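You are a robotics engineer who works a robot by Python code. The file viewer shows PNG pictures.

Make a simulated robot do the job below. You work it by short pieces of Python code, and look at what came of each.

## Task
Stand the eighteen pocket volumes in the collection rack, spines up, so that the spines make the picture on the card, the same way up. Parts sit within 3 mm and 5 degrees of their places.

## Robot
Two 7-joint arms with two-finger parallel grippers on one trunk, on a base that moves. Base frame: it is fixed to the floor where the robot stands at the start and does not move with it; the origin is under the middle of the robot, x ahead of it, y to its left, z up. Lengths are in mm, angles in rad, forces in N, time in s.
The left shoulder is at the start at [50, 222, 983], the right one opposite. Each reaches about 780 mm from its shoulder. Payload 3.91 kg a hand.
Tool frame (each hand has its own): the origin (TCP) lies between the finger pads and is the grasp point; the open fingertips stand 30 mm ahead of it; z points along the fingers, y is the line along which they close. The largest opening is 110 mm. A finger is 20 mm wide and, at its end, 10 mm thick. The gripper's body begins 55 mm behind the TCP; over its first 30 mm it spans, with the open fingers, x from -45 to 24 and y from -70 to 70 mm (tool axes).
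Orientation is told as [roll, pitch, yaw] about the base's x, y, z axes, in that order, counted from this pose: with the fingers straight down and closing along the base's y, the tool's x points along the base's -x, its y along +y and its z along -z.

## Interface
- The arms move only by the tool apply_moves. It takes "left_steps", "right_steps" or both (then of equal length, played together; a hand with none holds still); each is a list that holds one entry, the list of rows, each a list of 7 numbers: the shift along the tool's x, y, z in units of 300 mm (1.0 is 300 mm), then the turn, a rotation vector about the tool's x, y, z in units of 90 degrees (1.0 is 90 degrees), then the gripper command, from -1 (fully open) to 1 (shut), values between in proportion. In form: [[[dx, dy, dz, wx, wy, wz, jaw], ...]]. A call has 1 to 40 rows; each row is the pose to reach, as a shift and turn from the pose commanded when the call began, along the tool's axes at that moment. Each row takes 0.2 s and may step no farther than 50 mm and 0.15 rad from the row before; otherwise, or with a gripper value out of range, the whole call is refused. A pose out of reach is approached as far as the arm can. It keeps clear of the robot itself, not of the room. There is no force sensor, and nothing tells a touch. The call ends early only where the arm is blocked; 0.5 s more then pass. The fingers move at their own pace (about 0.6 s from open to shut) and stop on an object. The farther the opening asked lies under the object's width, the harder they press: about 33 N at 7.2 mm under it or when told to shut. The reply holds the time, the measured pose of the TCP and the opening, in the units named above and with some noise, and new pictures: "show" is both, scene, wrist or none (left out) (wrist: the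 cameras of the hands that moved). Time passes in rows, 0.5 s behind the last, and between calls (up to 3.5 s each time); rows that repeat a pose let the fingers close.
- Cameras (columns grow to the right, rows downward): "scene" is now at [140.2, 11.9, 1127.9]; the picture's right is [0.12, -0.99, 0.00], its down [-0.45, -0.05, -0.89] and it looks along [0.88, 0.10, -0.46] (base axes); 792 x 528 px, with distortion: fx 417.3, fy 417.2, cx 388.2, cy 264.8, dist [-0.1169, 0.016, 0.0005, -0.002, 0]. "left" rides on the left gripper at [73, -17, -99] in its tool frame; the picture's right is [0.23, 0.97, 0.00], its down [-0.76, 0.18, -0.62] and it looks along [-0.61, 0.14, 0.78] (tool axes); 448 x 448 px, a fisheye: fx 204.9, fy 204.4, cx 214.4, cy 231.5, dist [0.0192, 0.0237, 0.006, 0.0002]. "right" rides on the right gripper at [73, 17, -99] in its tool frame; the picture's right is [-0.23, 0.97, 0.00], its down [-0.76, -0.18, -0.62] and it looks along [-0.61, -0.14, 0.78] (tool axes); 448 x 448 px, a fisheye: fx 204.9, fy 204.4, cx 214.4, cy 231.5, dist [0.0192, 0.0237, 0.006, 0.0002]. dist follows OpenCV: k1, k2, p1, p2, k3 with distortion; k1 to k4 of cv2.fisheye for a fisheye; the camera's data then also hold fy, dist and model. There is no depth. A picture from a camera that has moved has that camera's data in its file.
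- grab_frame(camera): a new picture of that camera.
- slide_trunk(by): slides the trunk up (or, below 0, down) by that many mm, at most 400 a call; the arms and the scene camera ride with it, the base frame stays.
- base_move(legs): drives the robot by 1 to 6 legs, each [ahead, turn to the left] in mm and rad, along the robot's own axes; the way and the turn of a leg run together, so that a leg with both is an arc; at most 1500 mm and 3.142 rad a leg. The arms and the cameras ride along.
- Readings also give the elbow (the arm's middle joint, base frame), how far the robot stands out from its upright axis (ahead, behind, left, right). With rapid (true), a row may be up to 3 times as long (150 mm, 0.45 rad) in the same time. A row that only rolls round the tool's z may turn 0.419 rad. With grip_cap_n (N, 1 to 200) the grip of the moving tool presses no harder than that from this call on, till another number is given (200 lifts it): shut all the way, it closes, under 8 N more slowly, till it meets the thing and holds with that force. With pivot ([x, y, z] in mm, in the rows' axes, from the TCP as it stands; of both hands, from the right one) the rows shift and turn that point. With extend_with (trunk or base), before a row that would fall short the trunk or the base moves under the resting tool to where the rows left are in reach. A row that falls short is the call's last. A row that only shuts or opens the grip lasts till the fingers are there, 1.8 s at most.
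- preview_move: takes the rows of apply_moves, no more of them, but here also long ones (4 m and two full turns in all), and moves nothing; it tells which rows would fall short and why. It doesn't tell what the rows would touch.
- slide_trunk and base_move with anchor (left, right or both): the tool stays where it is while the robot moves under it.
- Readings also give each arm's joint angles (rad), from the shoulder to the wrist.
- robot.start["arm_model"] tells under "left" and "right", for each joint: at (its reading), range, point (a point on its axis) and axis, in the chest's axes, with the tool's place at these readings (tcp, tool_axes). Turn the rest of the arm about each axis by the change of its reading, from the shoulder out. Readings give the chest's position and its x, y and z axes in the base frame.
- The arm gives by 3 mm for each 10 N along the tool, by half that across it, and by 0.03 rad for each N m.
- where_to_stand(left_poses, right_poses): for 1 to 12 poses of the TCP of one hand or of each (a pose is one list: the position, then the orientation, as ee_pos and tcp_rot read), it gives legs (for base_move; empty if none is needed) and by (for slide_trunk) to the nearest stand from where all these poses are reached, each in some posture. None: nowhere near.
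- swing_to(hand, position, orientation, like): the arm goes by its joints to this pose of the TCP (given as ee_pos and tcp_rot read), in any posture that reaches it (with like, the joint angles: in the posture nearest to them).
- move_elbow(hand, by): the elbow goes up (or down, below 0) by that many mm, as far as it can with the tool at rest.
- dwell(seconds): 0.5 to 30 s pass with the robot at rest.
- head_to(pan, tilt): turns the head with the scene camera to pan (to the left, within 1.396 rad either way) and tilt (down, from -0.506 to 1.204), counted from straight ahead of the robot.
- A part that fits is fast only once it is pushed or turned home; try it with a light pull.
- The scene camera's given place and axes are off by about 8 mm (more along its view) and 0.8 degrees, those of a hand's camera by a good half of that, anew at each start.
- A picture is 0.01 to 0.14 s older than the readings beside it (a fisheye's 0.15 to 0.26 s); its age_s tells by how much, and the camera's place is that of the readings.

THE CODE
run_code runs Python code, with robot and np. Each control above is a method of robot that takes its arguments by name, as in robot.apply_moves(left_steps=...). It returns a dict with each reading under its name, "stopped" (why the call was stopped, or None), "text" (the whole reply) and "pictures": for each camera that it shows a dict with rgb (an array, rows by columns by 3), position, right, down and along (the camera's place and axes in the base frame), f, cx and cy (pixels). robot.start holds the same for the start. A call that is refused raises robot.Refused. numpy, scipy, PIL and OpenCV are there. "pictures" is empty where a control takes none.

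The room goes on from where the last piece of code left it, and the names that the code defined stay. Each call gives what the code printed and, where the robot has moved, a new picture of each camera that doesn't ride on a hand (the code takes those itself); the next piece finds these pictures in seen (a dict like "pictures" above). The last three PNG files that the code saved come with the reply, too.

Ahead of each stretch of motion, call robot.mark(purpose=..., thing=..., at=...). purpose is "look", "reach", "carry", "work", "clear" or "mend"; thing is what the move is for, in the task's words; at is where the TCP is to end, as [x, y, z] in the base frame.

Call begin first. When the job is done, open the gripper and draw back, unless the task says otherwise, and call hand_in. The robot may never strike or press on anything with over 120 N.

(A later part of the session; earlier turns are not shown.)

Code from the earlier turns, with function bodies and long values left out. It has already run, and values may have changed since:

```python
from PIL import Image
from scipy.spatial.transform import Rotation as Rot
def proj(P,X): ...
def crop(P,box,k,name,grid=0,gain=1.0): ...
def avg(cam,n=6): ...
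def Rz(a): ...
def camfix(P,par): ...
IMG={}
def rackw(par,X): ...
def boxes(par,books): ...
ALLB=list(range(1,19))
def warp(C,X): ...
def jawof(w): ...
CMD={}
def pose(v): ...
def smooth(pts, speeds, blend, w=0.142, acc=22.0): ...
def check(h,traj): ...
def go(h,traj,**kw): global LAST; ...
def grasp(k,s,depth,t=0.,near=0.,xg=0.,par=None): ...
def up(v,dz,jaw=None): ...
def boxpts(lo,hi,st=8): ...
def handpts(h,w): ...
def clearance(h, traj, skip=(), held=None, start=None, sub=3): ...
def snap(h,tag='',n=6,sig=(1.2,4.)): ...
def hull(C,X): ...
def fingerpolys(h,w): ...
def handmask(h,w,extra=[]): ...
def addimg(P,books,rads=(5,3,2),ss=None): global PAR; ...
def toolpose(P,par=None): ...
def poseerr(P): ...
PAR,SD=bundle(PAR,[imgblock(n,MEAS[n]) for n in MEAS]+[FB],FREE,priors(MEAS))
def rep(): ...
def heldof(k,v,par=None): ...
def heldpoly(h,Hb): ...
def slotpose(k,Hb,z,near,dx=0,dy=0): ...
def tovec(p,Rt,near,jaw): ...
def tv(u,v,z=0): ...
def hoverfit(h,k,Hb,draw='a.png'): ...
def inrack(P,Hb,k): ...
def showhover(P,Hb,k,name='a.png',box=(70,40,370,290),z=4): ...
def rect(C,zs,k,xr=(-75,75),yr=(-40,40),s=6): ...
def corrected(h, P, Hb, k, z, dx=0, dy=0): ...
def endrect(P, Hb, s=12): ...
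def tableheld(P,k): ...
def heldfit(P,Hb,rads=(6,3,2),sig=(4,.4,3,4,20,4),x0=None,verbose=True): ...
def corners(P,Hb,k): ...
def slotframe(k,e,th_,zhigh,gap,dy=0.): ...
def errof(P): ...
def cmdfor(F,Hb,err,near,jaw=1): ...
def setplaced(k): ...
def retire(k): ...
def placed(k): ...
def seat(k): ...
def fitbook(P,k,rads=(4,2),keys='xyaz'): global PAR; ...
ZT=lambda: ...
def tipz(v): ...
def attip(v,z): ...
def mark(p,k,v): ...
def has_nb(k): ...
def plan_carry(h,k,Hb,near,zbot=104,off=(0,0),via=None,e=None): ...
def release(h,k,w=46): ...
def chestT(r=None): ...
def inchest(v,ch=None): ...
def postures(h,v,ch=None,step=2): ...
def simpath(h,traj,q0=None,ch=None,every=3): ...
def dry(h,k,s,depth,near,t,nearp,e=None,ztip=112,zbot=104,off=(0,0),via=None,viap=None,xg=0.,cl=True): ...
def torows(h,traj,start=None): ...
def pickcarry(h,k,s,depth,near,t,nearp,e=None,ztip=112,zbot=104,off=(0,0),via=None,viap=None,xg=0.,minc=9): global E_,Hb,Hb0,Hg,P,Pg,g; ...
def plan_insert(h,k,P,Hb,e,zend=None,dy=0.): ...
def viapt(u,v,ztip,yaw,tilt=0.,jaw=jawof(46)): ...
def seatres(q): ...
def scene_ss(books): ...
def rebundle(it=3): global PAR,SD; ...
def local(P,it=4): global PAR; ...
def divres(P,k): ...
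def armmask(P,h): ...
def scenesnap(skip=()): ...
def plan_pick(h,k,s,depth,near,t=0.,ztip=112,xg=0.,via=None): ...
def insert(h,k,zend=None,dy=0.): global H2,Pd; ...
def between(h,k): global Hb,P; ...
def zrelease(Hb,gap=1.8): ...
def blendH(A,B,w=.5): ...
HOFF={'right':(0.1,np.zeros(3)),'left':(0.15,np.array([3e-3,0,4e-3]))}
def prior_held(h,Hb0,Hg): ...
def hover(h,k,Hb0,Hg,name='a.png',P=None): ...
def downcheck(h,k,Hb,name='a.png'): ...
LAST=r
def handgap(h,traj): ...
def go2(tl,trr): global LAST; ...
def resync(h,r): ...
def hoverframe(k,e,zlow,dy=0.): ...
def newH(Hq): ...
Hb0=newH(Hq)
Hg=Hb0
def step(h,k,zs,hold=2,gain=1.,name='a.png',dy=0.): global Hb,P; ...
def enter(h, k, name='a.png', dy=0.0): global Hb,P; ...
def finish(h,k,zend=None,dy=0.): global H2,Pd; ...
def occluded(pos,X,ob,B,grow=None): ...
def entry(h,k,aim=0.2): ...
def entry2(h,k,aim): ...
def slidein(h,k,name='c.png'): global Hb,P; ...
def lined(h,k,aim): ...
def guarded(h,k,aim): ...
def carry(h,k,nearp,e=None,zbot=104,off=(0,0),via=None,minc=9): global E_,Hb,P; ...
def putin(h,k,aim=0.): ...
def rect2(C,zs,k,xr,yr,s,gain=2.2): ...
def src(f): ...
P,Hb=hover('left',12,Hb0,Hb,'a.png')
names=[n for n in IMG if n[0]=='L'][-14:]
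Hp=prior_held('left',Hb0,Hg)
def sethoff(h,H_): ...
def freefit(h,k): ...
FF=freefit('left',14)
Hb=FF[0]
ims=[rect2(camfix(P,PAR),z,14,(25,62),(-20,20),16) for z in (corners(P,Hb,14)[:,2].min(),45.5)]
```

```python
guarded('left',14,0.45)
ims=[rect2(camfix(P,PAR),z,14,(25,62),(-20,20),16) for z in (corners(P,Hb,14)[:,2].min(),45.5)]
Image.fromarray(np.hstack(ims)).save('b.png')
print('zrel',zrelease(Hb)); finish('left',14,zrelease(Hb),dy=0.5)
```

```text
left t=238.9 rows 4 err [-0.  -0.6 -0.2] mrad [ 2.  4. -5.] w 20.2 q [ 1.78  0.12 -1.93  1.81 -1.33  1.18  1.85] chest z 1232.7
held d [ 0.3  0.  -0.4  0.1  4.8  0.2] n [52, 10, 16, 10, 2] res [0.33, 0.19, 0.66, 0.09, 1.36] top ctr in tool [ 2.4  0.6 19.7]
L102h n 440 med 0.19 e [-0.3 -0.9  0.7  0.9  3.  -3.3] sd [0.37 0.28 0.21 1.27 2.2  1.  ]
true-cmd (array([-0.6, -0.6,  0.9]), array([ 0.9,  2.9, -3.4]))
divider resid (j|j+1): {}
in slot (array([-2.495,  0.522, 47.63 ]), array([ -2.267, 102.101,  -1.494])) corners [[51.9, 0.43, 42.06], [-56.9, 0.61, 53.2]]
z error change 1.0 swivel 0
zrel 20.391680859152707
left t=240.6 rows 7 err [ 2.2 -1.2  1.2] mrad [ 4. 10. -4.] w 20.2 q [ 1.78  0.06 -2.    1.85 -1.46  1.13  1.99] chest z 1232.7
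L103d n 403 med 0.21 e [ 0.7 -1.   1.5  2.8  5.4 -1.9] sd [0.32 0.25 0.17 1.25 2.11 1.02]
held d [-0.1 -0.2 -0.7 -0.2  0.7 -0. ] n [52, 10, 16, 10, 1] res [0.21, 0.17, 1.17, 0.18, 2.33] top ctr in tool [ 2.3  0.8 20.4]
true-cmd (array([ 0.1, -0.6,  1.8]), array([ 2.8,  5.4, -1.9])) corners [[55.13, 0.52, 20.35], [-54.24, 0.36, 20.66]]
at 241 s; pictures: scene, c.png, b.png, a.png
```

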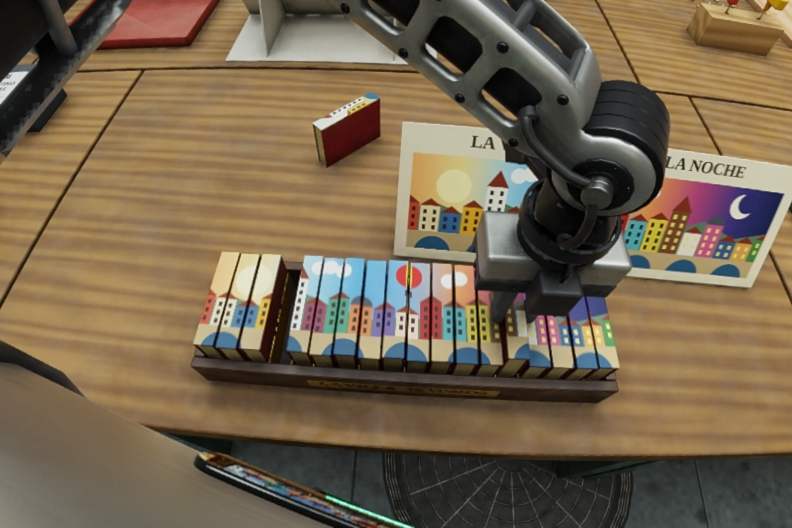

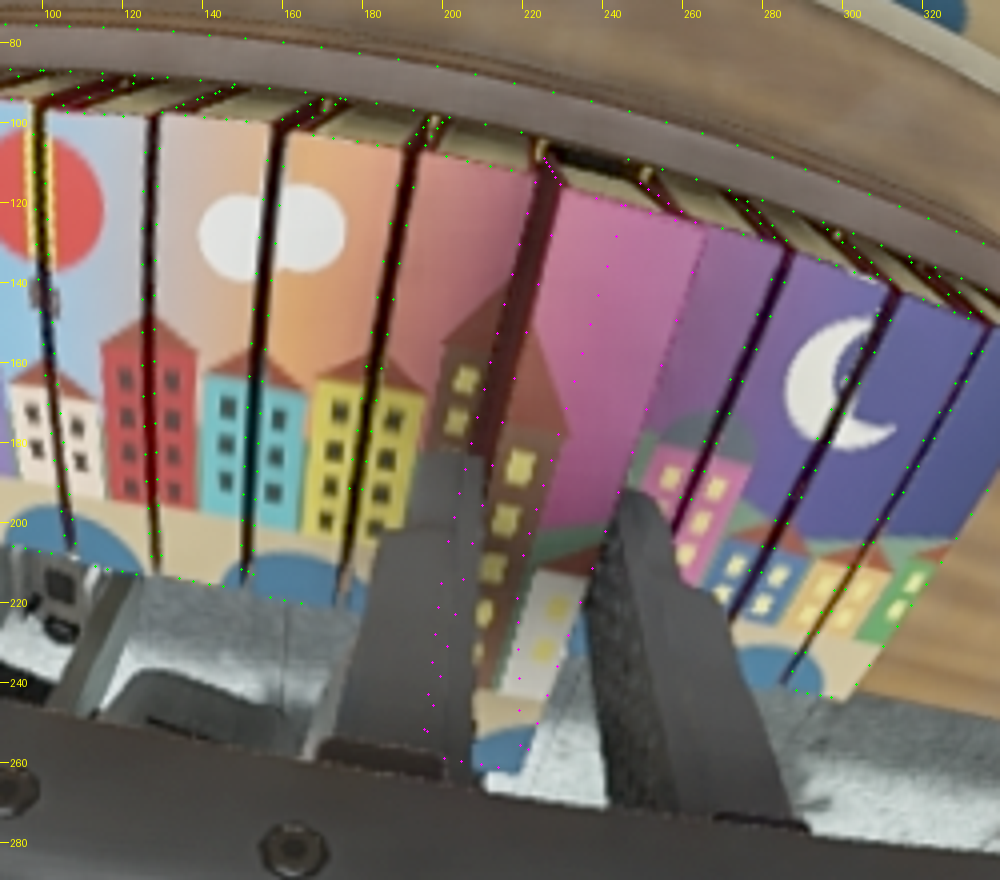

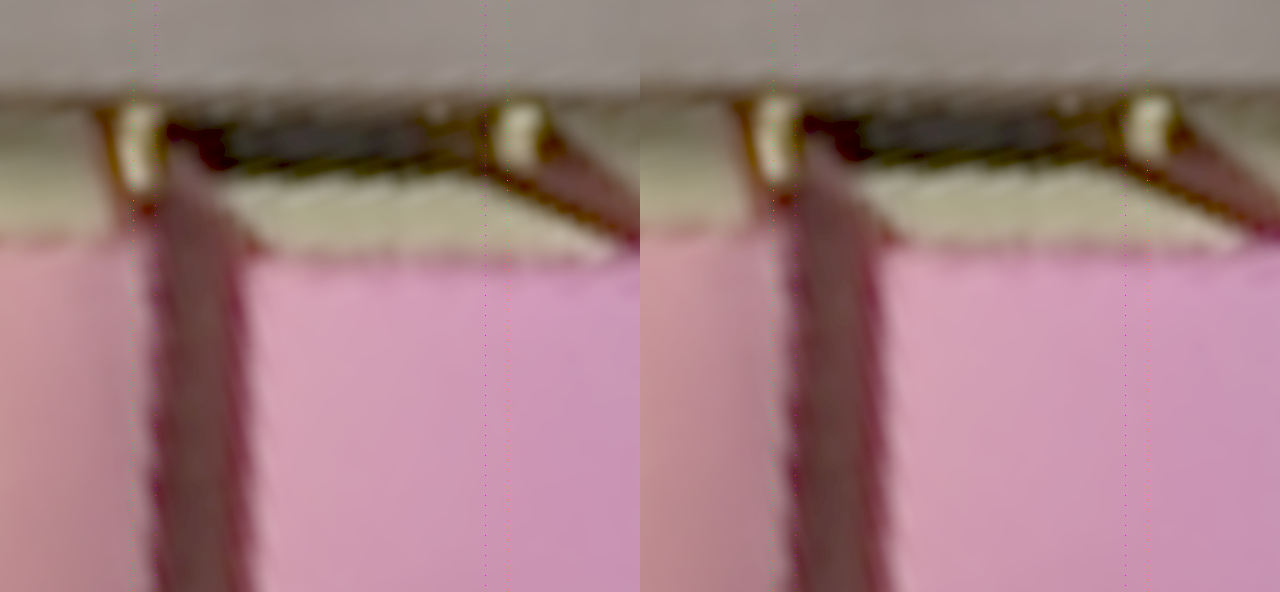

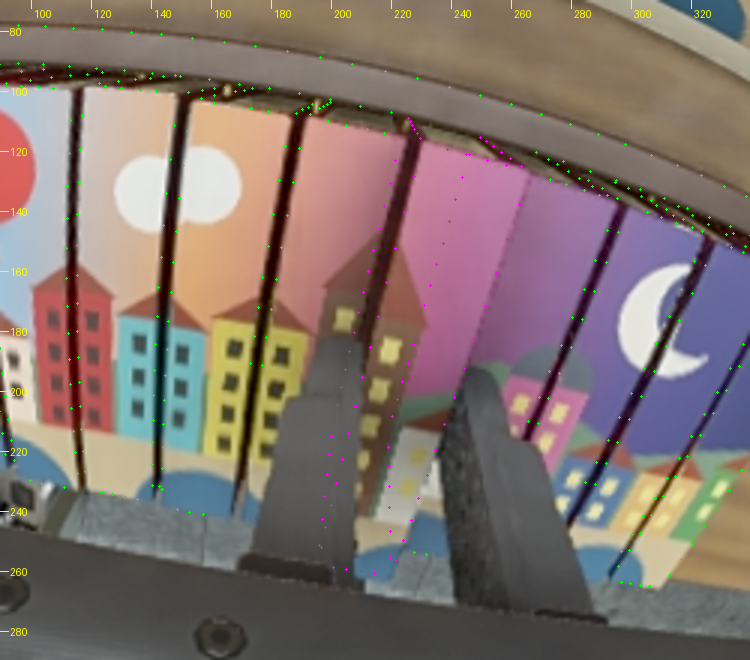

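```python
release('left',14,33)
Pr=snap('left','r'); crop(Pr,(90,70,340,290),3,None,20,1.5).save('a.png')
S=scenesnap(); print([ (k,seat(k)) for k in (13,14,15)])
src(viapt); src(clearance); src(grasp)
```

```text
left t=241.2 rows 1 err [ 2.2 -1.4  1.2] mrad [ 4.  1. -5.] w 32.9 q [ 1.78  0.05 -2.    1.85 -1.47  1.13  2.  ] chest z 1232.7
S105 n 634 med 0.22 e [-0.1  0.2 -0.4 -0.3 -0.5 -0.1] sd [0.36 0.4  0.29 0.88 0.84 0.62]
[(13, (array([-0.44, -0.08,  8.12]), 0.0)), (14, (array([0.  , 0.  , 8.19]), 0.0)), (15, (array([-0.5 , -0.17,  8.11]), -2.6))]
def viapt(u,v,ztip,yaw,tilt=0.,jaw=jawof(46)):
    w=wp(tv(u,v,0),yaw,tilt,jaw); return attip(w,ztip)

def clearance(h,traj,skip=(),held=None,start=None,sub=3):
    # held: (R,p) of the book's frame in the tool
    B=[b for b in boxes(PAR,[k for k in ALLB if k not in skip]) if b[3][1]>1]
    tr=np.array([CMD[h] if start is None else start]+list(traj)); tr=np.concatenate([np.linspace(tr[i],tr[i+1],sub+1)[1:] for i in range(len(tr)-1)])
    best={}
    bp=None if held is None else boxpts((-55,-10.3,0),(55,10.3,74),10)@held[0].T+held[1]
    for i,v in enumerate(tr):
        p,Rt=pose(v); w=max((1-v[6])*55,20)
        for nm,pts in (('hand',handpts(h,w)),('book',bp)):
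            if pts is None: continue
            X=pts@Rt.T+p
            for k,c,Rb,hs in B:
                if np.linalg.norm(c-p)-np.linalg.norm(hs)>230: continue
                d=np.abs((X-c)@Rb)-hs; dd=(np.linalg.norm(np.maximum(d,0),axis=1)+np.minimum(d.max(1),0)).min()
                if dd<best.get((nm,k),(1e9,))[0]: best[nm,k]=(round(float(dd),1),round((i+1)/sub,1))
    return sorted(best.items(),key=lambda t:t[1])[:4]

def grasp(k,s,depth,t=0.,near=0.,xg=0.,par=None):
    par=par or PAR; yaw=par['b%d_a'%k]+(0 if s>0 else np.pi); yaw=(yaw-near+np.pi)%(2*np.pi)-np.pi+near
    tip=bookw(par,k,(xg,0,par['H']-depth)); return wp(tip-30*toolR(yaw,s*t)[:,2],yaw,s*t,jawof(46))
at 241 s; pictures: scene, a.png
```

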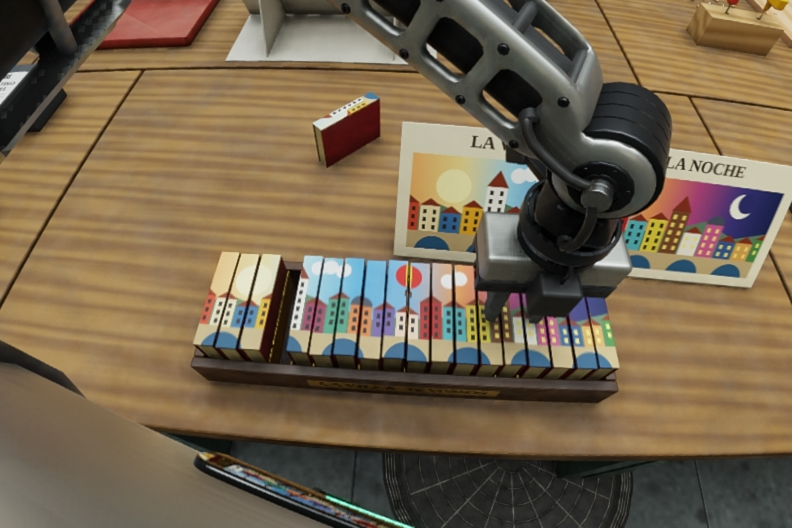

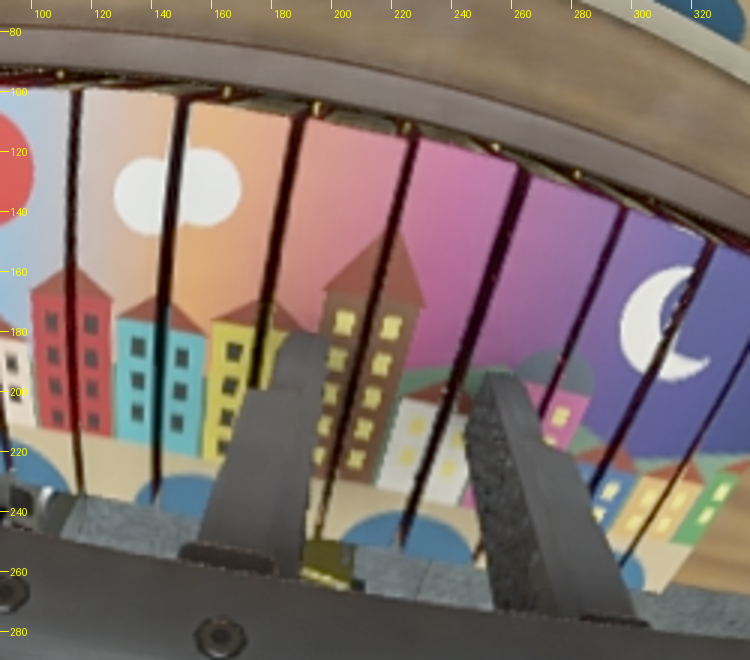

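```python
for b in boxes(PAR,[4]):
    if b[0]==-1: print(Rz(PAR['ra']).T@b[1],b[3],Rot.from_matrix(b[2]).as_rotvec())
for zt_,vp in [(165,None),(130,viapt(800,90,135,4.5)),(130,viapt(820,100,140,4.7))]:
    dry('left',4,-1,13.5,5.6,0,3.2,None,zt_,106,viap=vp)
dry('left',4,-1,13.5,5.6,0,3.2,None,130,106,off=(0,15),viap=viapt(800,90,135,4.5))
```

```text
[ 802.874 -235.948  936.918] [250.438  84.656   2.   ] [-1.639  1.503 -0.867]
4 s -1 t 0 e 1 rows 23 23 | every row is in reach (pick row 12 of 25)
    [(('hand', 15), (5.9, 0.3)), (('hand', 13), (6.2, 0.3)), (('hand', 14), (7.6, 0.3))] [(('book', 3), (8.5, 21.0)), (('book', 5), (8.6, 23.0)), (('book', 6), (27.3, 23.0))]
4 s -1 t 0 e 1 rows 22 23 | every row is in reach (pick row 11 of 24)
    [(('hand', 15), (6.0, 0.3)), (('hand', 13), (6.3, 0.3)), (('hand', 14), (7.7, 0.3))] [(('book', 3), (8.5, 21.0)), (('book', 5), (8.6, 23.0)), (('book', 6), (27.3, 23.0))]
4 s -1 t 0 e 1 rows 22 23 | every row is in reach (pick row 11 of 24)
    [(('hand', 15), (6.0, 0.3)), (('hand', 13), (6.3, 0.3)), (('hand', 14), (7.7, 0.3))] [(('book', 3), (8.5, 21.0)), (('book', 5), (8.6, 23.0)), (('book', 6), (27.3, 23.0))]
4 s -1 t 0 e 1 rows 22 23 | every row is in reach (pick row 11 of 24)
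    [(('hand', 15), (6.0, 0.3)), (('hand', 13), (6.3, 0.3)), (('hand', 14), (7.7, 0.3))] [(('book', 3), (8.5, 21.0)), (('book', 5), (8.6, 23.0)), (('book', 6), (27.3, 23.0))]
at 241 s; pictures: scene
```

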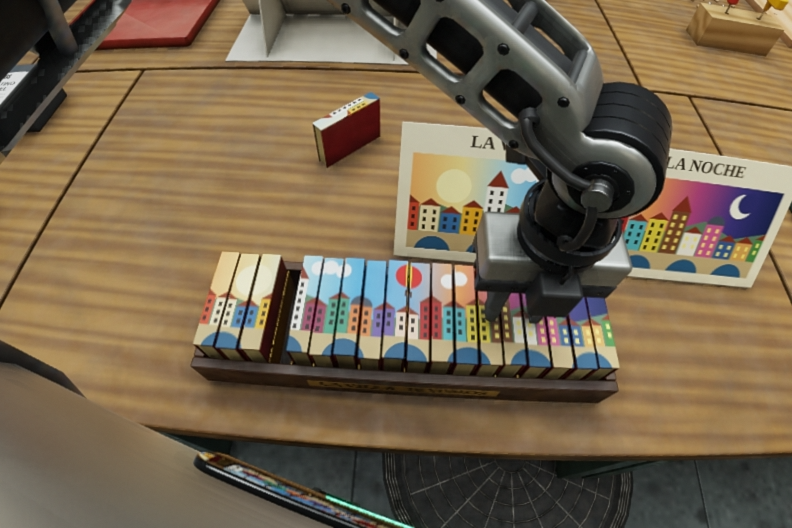

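```python
def cardclear(zt_,vp,off=(0,0),via=None):
    h='left';k=4
    g,tr=plan_pick(h,k,-1,13.5,5.6,t=0,ztip=zt_,via=vp); Hh=heldof(k,g); c1=clearance(h,tr,skip=tuple(ALLB))
    sv=CMD[h].copy(); CMD[h]=tr[-1].copy()
    try: e,tc=plan_carry(h,k,Hh,3.2,zbot=106,off=off,via=via); c2=clearance(h,tc,skip=tuple(ALLB),held=Hh)
    finally: CMD[h]=sv
    print(len(tr),[c for c in c1 if c[0][1]==-1],len(tc),[c for c in c2 if c[0][1]==-1])
    return tr,tc
for zt_,vp in [(165,None),(185,None),(130,viapt(800,90,135,4.5)),(125,viapt(780,100,128,4.5))]: cardclear(zt_,vp)
```

```text
23 [(('hand', -1), (13.1, 10.7))] 23 [(('book', -1), (34.8, 10.3)), (('hand', -1), (69.1, 0.3))]
24 [(('hand', -1), (33.1, 11.3))] 23 [(('book', -1), (34.8, 10.3)), (('hand', -1), (69.1, 0.3))]
22 [(('hand', -1), (35.5, 9.3))] 23 [(('book', -1), (34.8, 10.3)), (('hand', -1), (69.1, 0.3))]
22 [(('hand', -1), (49.0, 9.3))] 23 [(('book', -1), (34.8, 10.3)), (('hand', -1), (69.1, 0.3))]
at 241 s; pictures: none, as the robot has not moved
```

```python
HOFF['left']=(0.5,np.array([-4e-3,0,2e-3]))
pickcarry('left',4,-1,13.,5.6,0,3.2,None,130,106,viap=viapt(800,90,135,4.5),minc=3.5)
FF=freefit('left',4)
showhover(P,FF[0],4,'b.png',(170,90,290,230),8)
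```

```text
left t=246.1 rows 22 err [ 2.7 -0.4 -0.2] mrad [3. 5. 2.] w 20.4 q [ 1.72  0.38 -2.35  0.96 -0.99  1.1   3.01] chest z 1236.1
held d [ 2.  -0.5 -0.2 -1.5  0.6 -1. ] n [54, 10, 16, 9, 0] res [0.19, 0.16, 0.19, 1.02, None] top ctr in tool [ 2.   0.5 17.2]
left t=250.8 rows 23 err [ 1.7 -0.5  1.5] mrad [ 1. 10. -3.] w 20.4 q [ 2.11  0.97 -2.14  2.43 -1.34  1.28  1.58] chest z 1232.1
held d [-0.  -0.   0.2 -0.   9.8 -0.3] n [54, 10, 16, 10, 0] res [0.2, 0.1, 0.12, 0.1, None] top ctr in tool [ 2.   0.5 17. ]
L107h n 647 med 0.24 e [ 1.  -0.9 -0.3 -0.4  4.  -1.4] sd [0.51 0.28 0.33 1.2  2.31 0.87]
true-cmd (array([ 0.6, -0.8,  0. ]), array([ 0. ,  4. , -1.4]))
divider resid (j|j+1): {}
in slot (array([-1.817, -0.867, 96.203]), array([  0.571, 113.813,  -1.679])) corners [[52.51, -0.96, 89.99], [-56.15, -0.78, 102.41]]
held d [-0.  -0.   0.1 -0.5 10.3 -2.1] n [54, 10, 16, 10, 0] res [0.13, 0.07, 0.07, 0.07, None] top ctr in tool [ 2.   0.5 17.1]
     [[52.45, -1.11, 89.8], [-56.21, -0.73, 102.27]]
held d [-0.   0.   0.3 -0.7 10.7 -3.7] n [54, 10, 16, 10, 0] res [0.15, 0.08, 0.06, 0.05, None] top ctr in tool [ 2.   0.4 16.9]
     [[52.46, -1.15, 89.98], [-56.19, -0.6, 102.5]]
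at 251 s; pictures: scene, a.png, b.png
```

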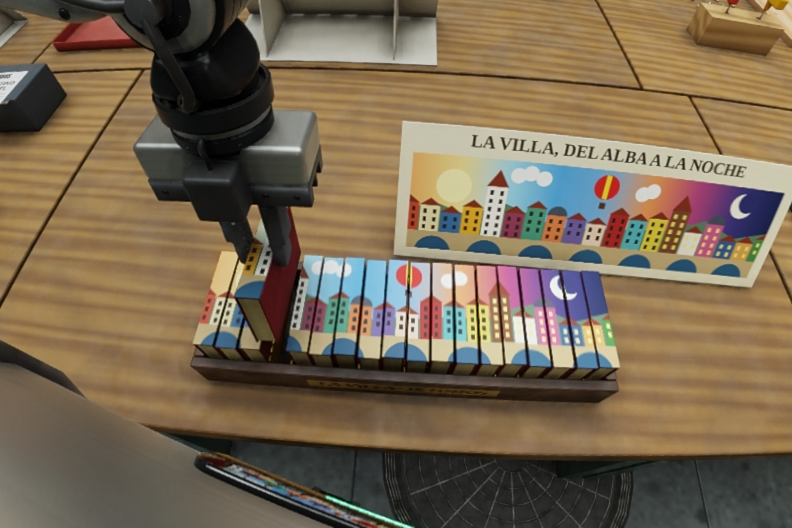

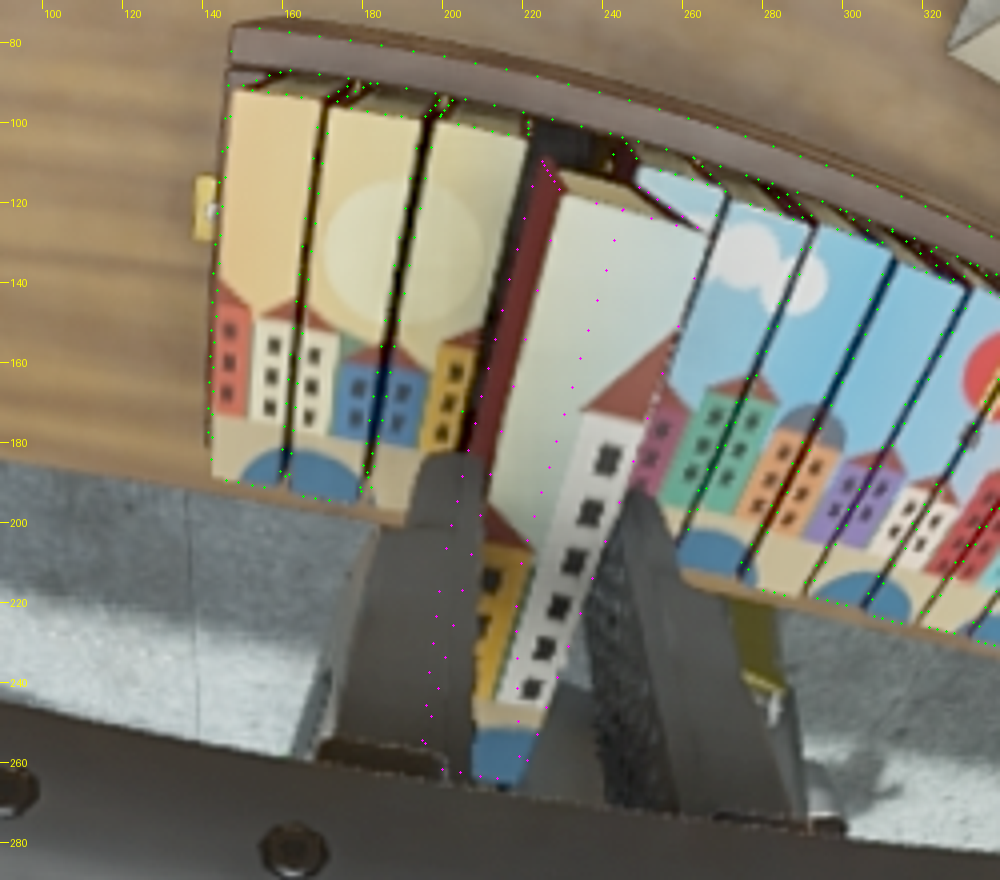

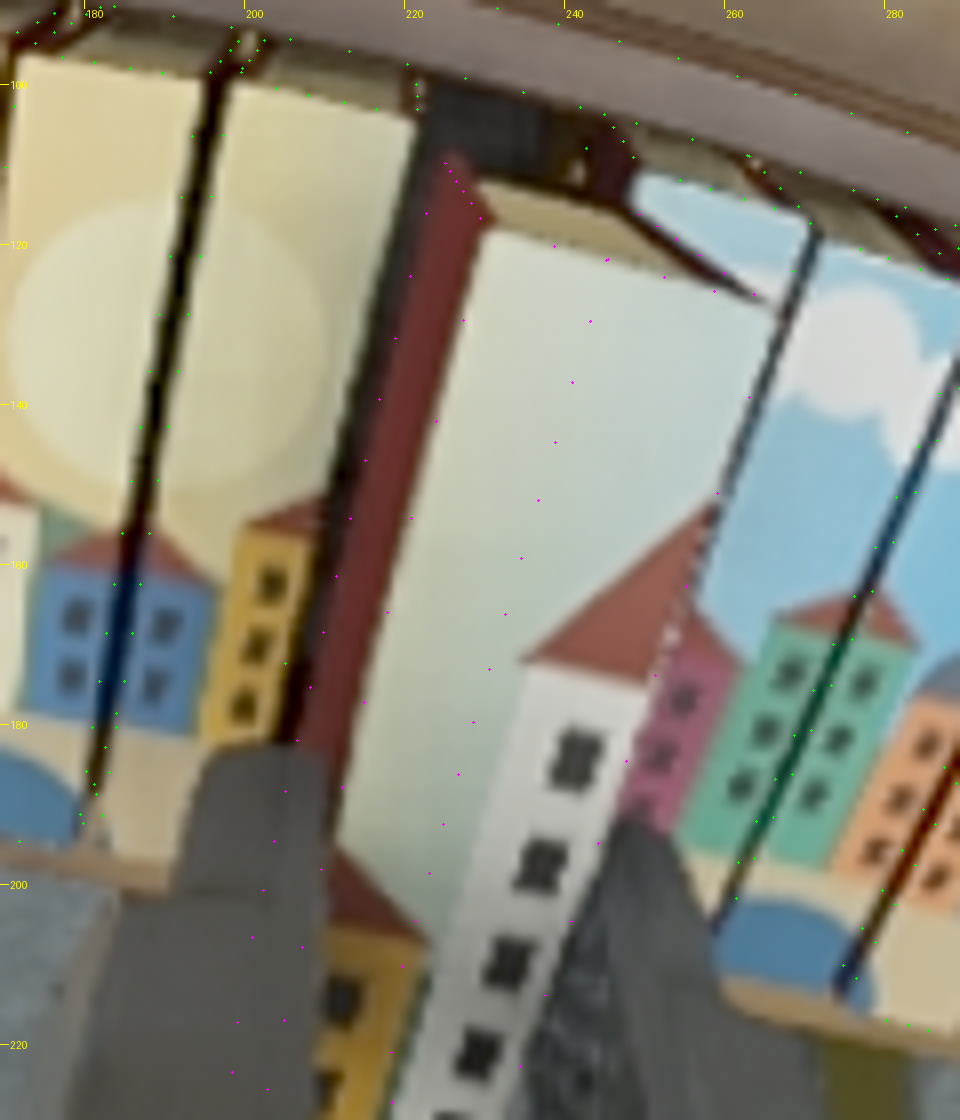

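```python
sethoff('left',FF[0]); Hb=FF[0]
lined('left',4,0.25)
ims=[rect2(camfix(P,PAR),z,4,(25,62),(-20,20),16) for z in (corners(P,Hb,4)[:,2].min(),45.5)]
Image.fromarray(np.hstack(ims)).save('b.png')
showhover(P,Hb,4,'a.png',(170,90,290,230),7)
```

```text
HOFF 0.53 [-4.5  0.   4.1]
left t=252.5 rows 8 err [ 1.1 -1.2  1. ] mrad [ 3.  8. -5.] w 20.4 q [ 2.    0.96 -2.18  2.44 -1.51  1.23  1.64] chest z 1229.9
held d [ 0.6  0.  -0.1  0.1 11.2  0.1] n [54, 10, 16, 10, 0] res [0.18, 0.09, 0.99, 0.02, None] top ctr in tool [ 2.   0.5 17.3]
L108h n 591 med 0.2 e [ 0.5 -1.2  0.6  1.2  4.4 -3.4] sd [0.39 0.21 0.27 1.05 2.14 0.8 ]
true-cmd (array([-0. , -0.8,  0.9]), array([ 1.1,  4.2, -3.2]))
divider resid (j|j+1): {}
in slot (array([-2.073,  0.455, 57.571]), array([  1.243, 100.963,  -1.759])) corners [[52.33, 0.36, 52.06], [-56.48, 0.55, 63.08]]
at 253 s; pictures: scene, b.png, a.png
```

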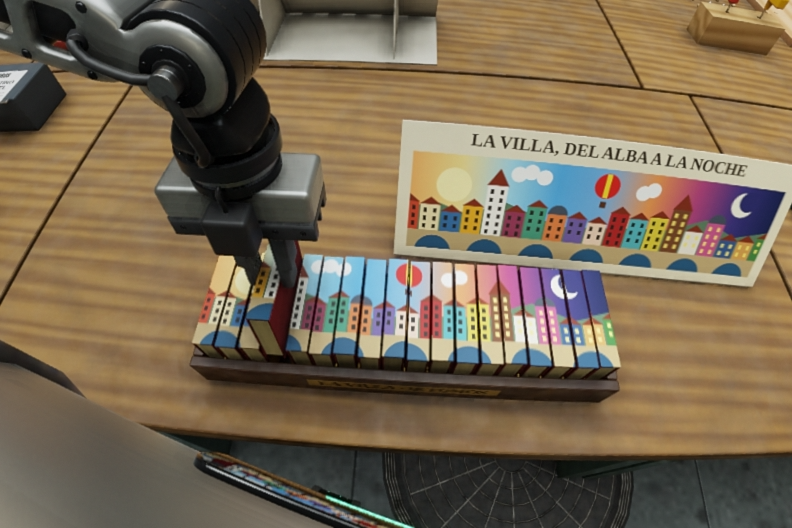

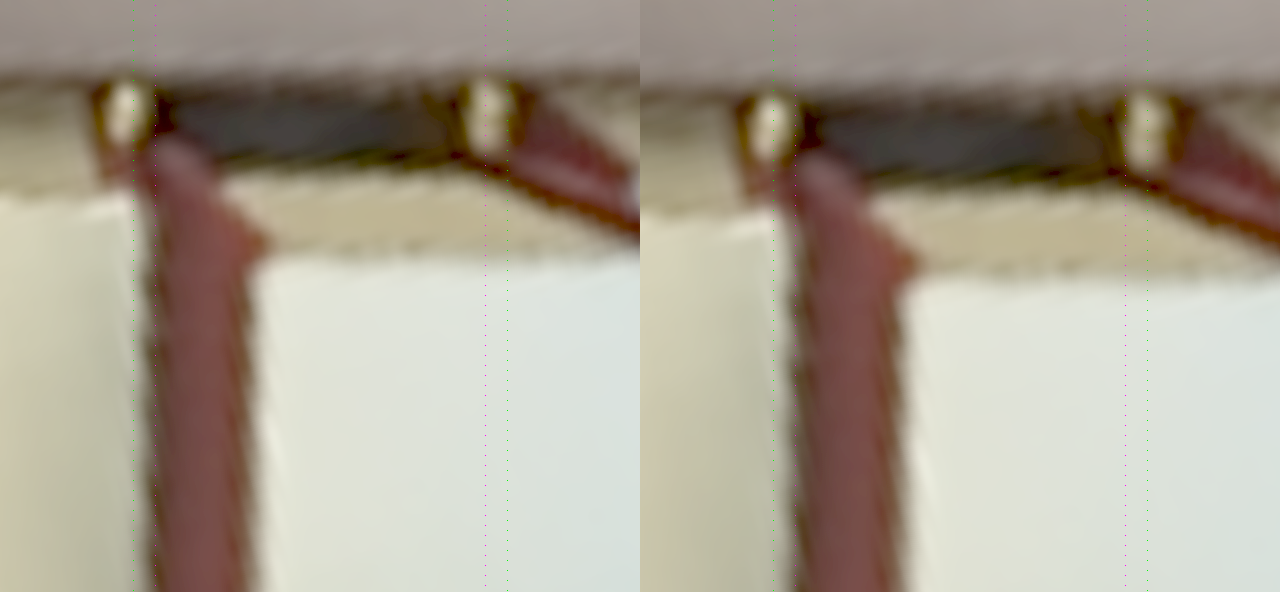

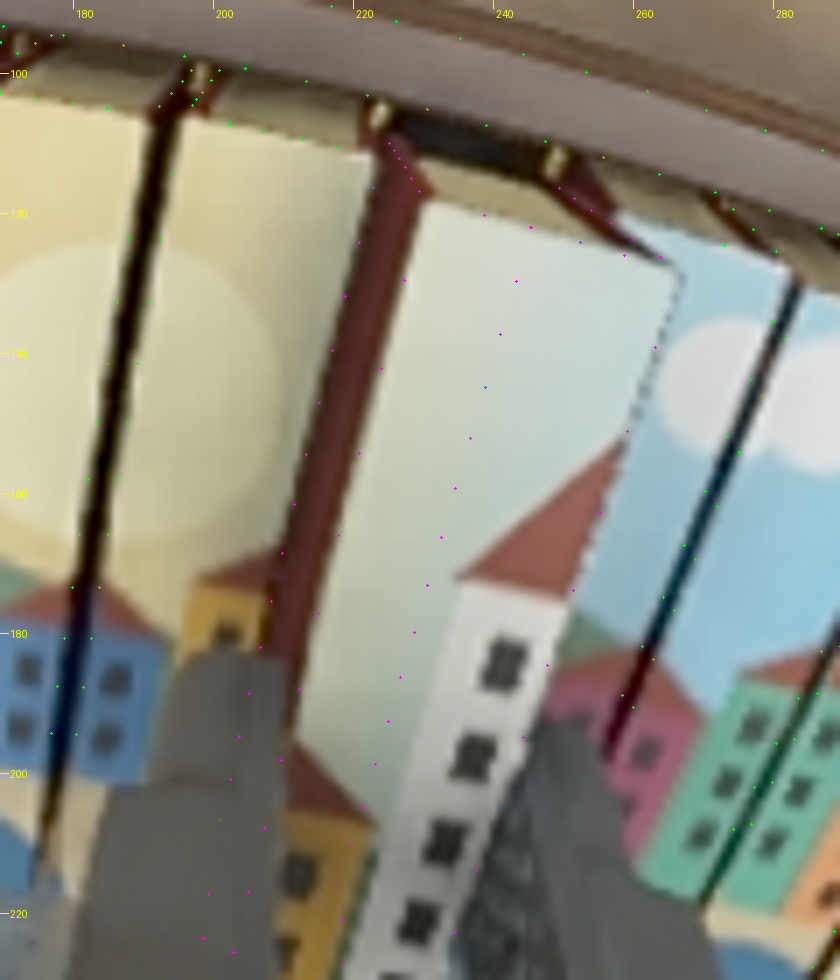

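```python
guarded('left',4,0.35)
print('zrel',zrelease(Hb)); finish('left',4,zrelease(Hb),dy=0.35)
```

```text
left t=253.6 rows 4 err [1.6 0.6 2.1] mrad [ 2.  8. -7.] w 20.4 q [ 1.97  0.96 -2.2   2.44 -1.55  1.21  1.65] chest z 1229.9
held d [ 0.7 -0.  -0.1 -0.1 11.4 -0.1] n [54, 10, 16, 10, 0] res [0.2, 0.1, 0.5, 0.03, None] top ctr in tool [ 2.   0.5 17.4]
L109h n 569 med 0.2 e [ 0.4 -0.6  1.1  0.4  4.5 -4.3] sd [0.37 0.2  0.26 1.03 2.11 0.81]
true-cmd (array([-0.1, -0.2,  1.4]), array([ 0.5,  4.2, -4.1]))
divider resid (j|j+1): {}
in slot (array([-2.11 ,  1.033, 47.471]), array([  0.608, 101.251,  -2.783])) corners [[52.29, 0.88, 41.94], [-56.51, 1.18, 53.0]]
z error change 0.5 swivel 0
zrel 22.74598264678732
left t=255.4 rows 7 err [ 1.9 -0.6  1.1] mrad [-1.  9. -4.] w 20.4 q [ 1.82  0.95 -2.17  2.49 -1.82  1.23  1.82] chest z 1233.9
L110d n 504 med 0.17 e [ 0.8 -0.8  1.1  0.6  3.1 -1.9] sd [0.31 0.17 0.21 0.95 2.03 0.78]
held d [-0.1 -0.1 -0.4 -0.2  0.8  0.1] n [53, 10, 16, 10, 0] res [0.2, 0.17, 1.2, 0.29, None] top ctr in tool [ 1.9  0.6 17.8]
true-cmd (array([ 0.5, -0.6,  1.3]), array([ 0.6,  3.1, -1.9])) corners [[55.19, 0.01, 22.22], [-54.17, -0.24, 22.18]]
at 255 s; pictures: scene, c.png, a.png
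```

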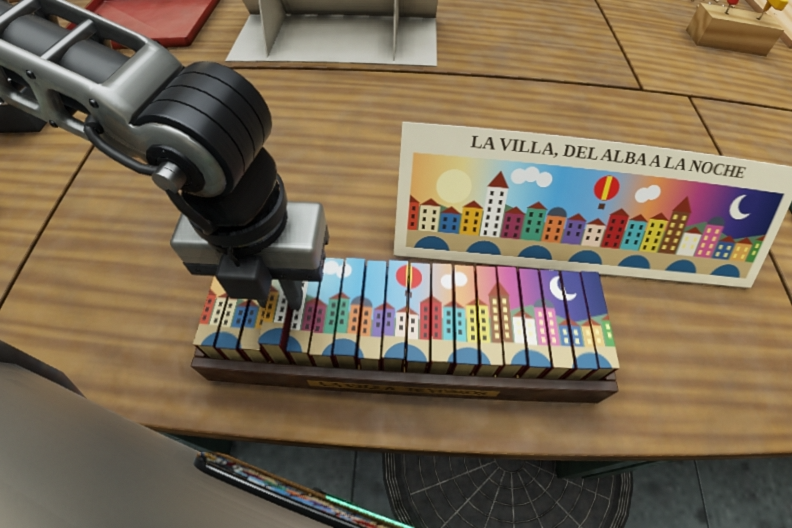

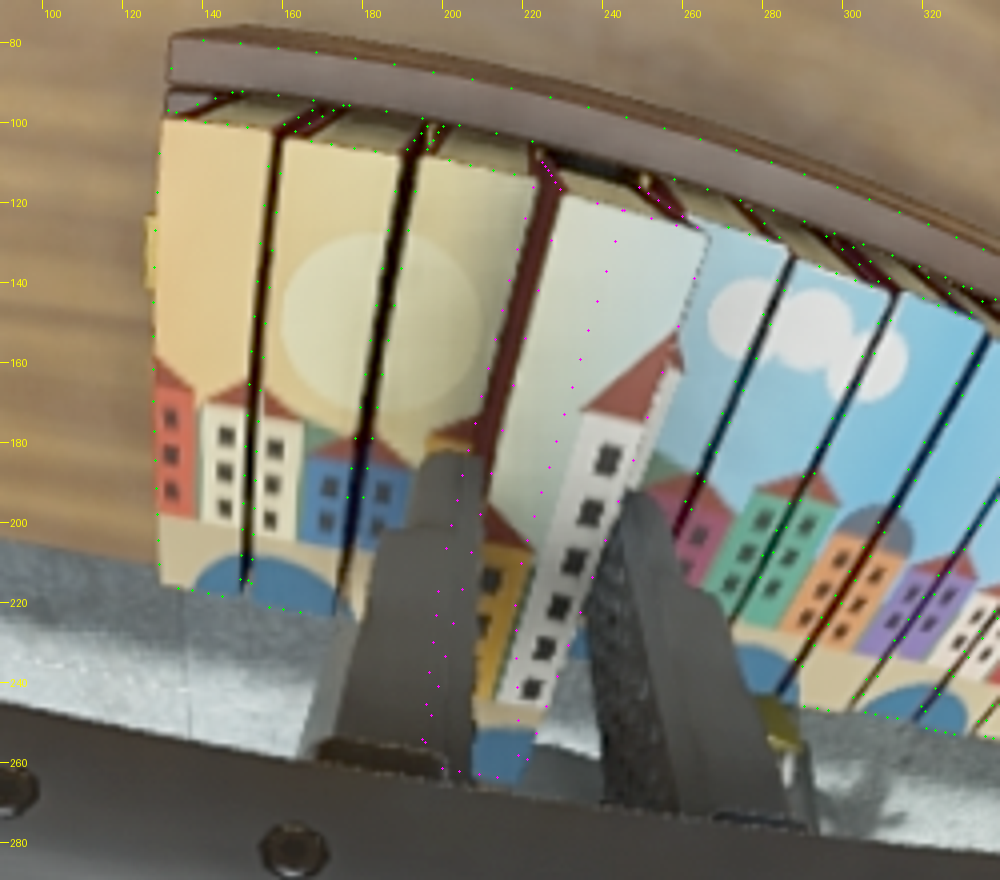

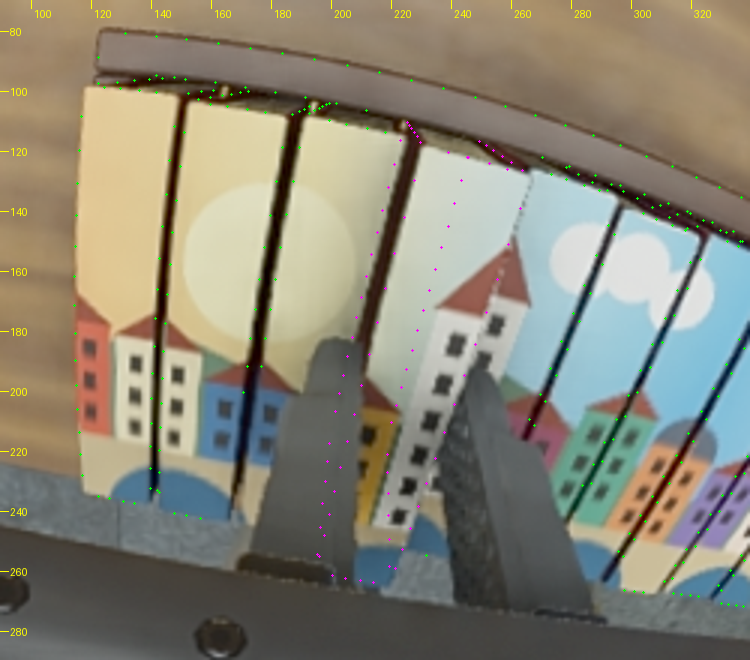

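```python
c=up(CMD['left'],0,jawof(33))
a=attip(up(c,0,jawof(50)),150); a[:3]+=tv(12,0)
b=viapt(735,370,185,3.27,0.,-1.)
sv=CMD['left'].copy(); CMD['left']=c.copy()
tr=smooth([c,a,b],[34,48],[(40,70)])
cl=clearance('left',tr); CMD['left']=sv
tx=check('left',[c]+tr); print(tx,cl,len(tr))
assert 'every row' in tx and cl[0][1][0]>3.5
robot.mark(purpose='clear',thing='pocket volume 4',at=list(map(float,b[:3])))
go('left',[c]); placed(4)
Pr=snap('left','r',n=3); crop(Pr,(90,70,340,290),3,None,20,1.5).save('a.png')
go('left',tr)
S=scenesnap()
for k in range(1,19): print(k,seat(k))
```

```text
every row is in reach [(('hand', 5), (4.9, 0.3)), (('hand', 3), (5.3, 0.3)), (('hand', 2), (10.0, 0.3)), (('hand', 6), (11.6, 0.3))] 9
left t=256.0 rows 1 err [ 2.  -0.6  1. ] mrad [-1.  6. -4.] w 33.4 q [ 1.82  0.95 -2.17  2.49 -1.82  1.23  1.82] chest z 1233.9
left t=258.4 rows 9 err [4.4 0.4 1.2] mrad [ 1.  3. -6.] w 110.1 q [ 2.19  1.82 -1.96  2.12 -1.58  1.83  0.59] chest z 1231.6
S112 n 814 med 0.21 e [-0.4  0.3 -0.  -0.5 -0.7  0.2] sd [0.4  0.4  0.25 0.83 1.   0.61]
1 (array([0.39, 0.01, 8.03]), -1.7)
2 (array([-0.68,  0.21,  7.73]), 2.0)
3 (array([ 0.14, -0.51,  7.98]), -0.2)
4 (array([ 0.61, -0.33,  8.23]), 0.1)
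5 (array([ 1.09, -0.36,  8.19]), 0.7)
6 (array([-0.44,  0.11,  7.9 ]), -0.9)
7 (array([1.02, 0.7 , 8.04]), -0.4)
8 (array([-0.8 ,  0.42,  8.07]), 1.8)
9 (array([0.97, 0.59, 8.16]), -2.2)
10 (array([-0.83,  0.52,  8.19]), 1.1)
11 (array([0.22, 0.51, 8.19]), -0.6)
12 (array([-0.5 ,  0.13,  8.32]), -1.6)
13 (array([-0.42, -0.09,  8.14]), -0.1)
14 (array([0.68, 0.09, 8.25]), -0.7)
15 (array([-0.47, -0.17,  8.12]), -2.4)
16 (array([-0.24, -0.09,  8.2 ]), -2.9)
17 (array([-0.38, -0.69,  7.89]), -3.1)
18 (array([ 0.93, -0.14,  8.23]), -0.8)
at 258 s; pictures: scene, a.png
```

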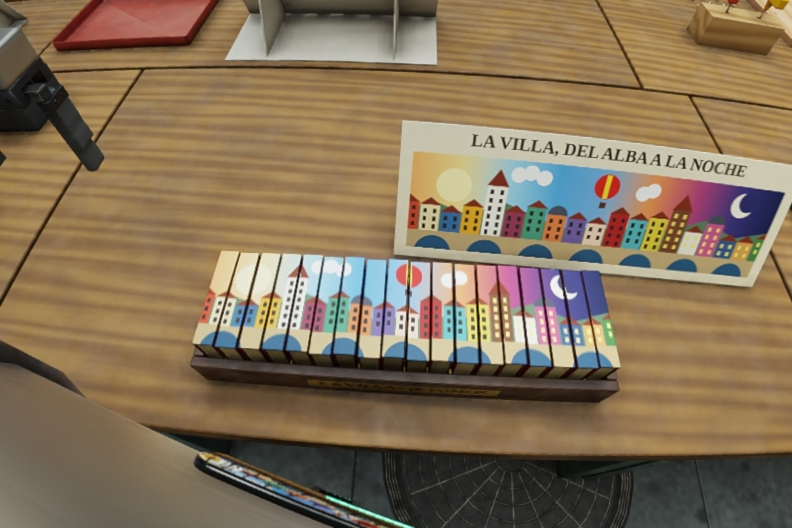

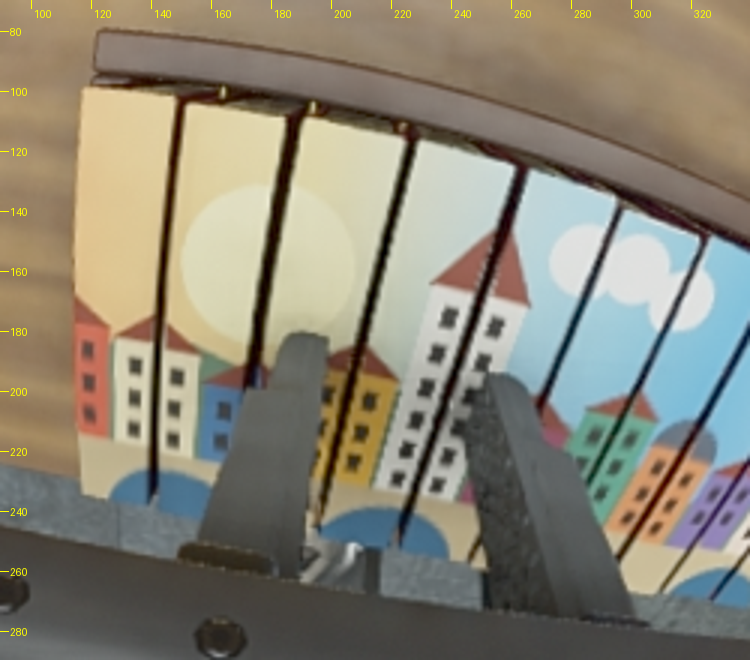

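```python
S8=avg('scene'); S8['cam']='scene'
C=camfix(S,PAR); C=dict(C,rgb=S8['rgb'])
s=3
X,Y=np.meshgrid(np.arange(62,-62,-1/s),np.arange(218,-218,-1/s),indexing='ij')
top=warp(C,rackw(PAR,np.stack([X,Y,0*X+PAR['flo']+PAR['H']],-1)))
cb=[b for b in boxes(PAR,[]) if b[0]==-1][0]
ax,ay=cb[2][:,0],cb[2][:,1]
ax=ax*np.sign(-ax[1]); ay=ay*np.sign(-ay[2])
V,U=np.meshgrid(np.linspace(-cb[3][1]-5,cb[3][1]+5,470),np.linspace(-cb[3][0]-5,cb[3][0]+5,top.shape[1]),indexing='ij')
card=warp(C,cb[1]+U[...,None]*ax+V[...,None]*ay)
Image.fromarray(np.vstack([card,top]).clip(0,255).astype(np.uint8)).save('a.png')
sn=[n for n in IMG if n[0]=='S']; print(sn)
# the card as seen in an early picture, through that picture's camera
for n in sn:
    try:
        C0=camfix(IMG[n],PAR); uv=proj(C0,cb[1][None])[0]
        if 100<uv[0]<700 and 50<uv[1]<450:
            c0=warp(C0,cb[1]+U[...,None]*ax+V[...,None]*ay); print('early',n)
            Image.fromarray(np.vstack([c0,card]).clip(0,255).astype(np.uint8)).save('b.png'); break
    except Exception as e: print(n,e)
print(LAST['right_gripper_width'],LAST['left_gripper_width'],LAST['right_ee_pos'],LAST['left_ee_pos'])
```

```text
['S0', 'S1', 'S2', 'S3', 'S4', 'S28', 'S37', 'S41', 'S48', 'S49', 'S61', 'S93', 'S98', 'S105', 'S112']
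early S0
45.4 110.1 [639.9, -365.5, 1057.8] [688.6, 457.6, 1075.6]
at 258 s; pictures: a.png, b.png
```

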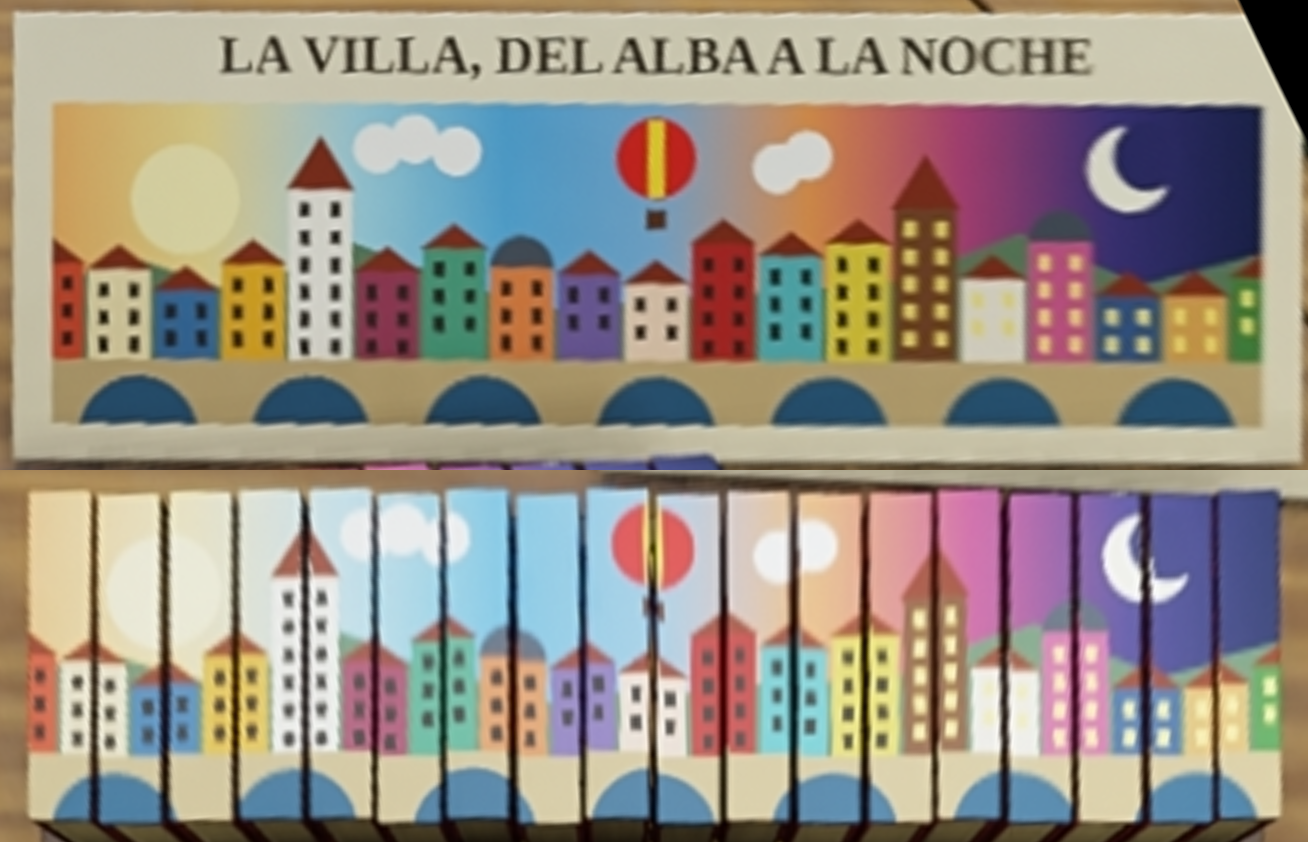

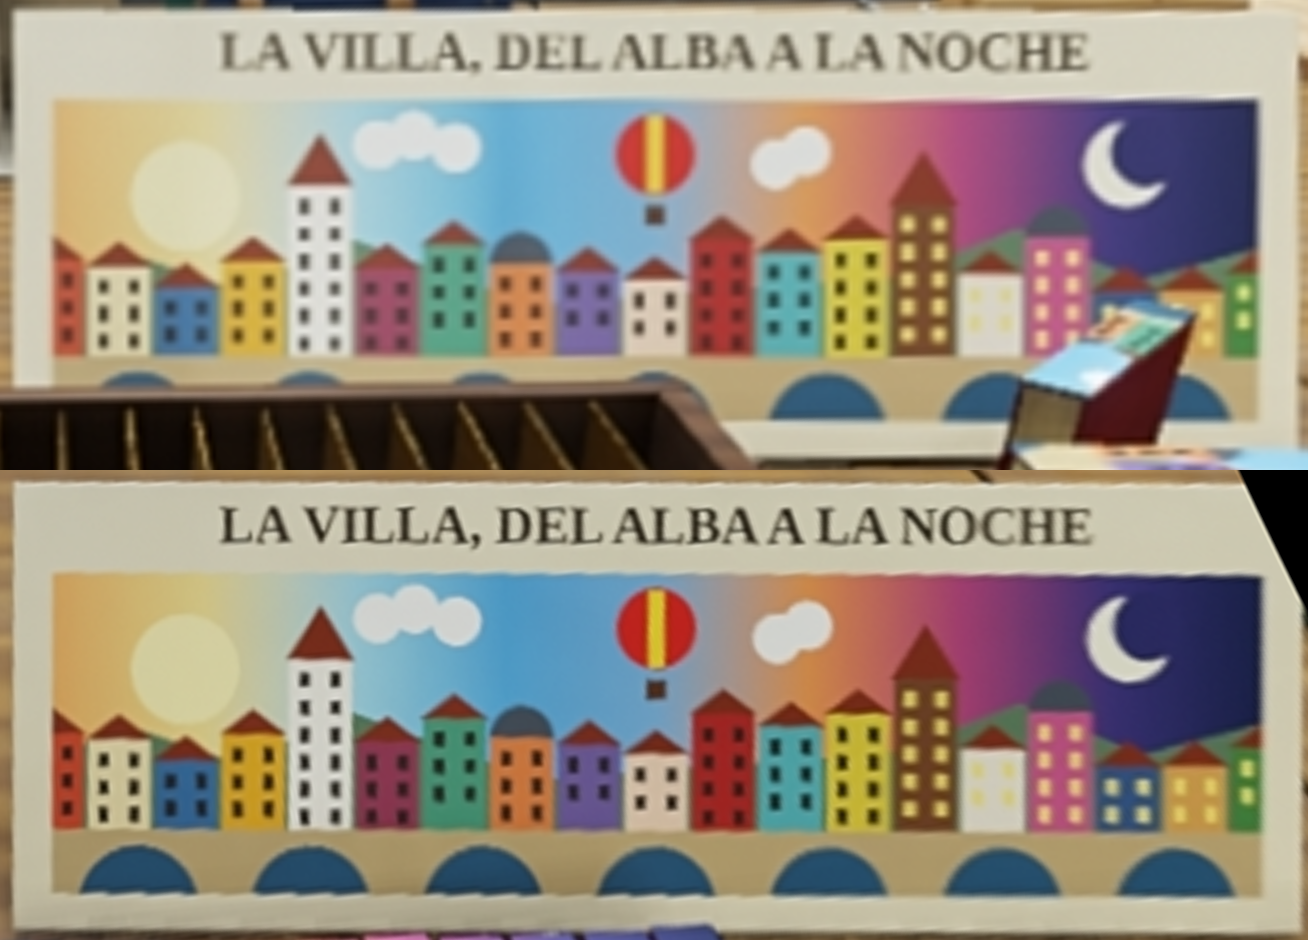

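Request:
hand_in()

```text
Handed in.
```

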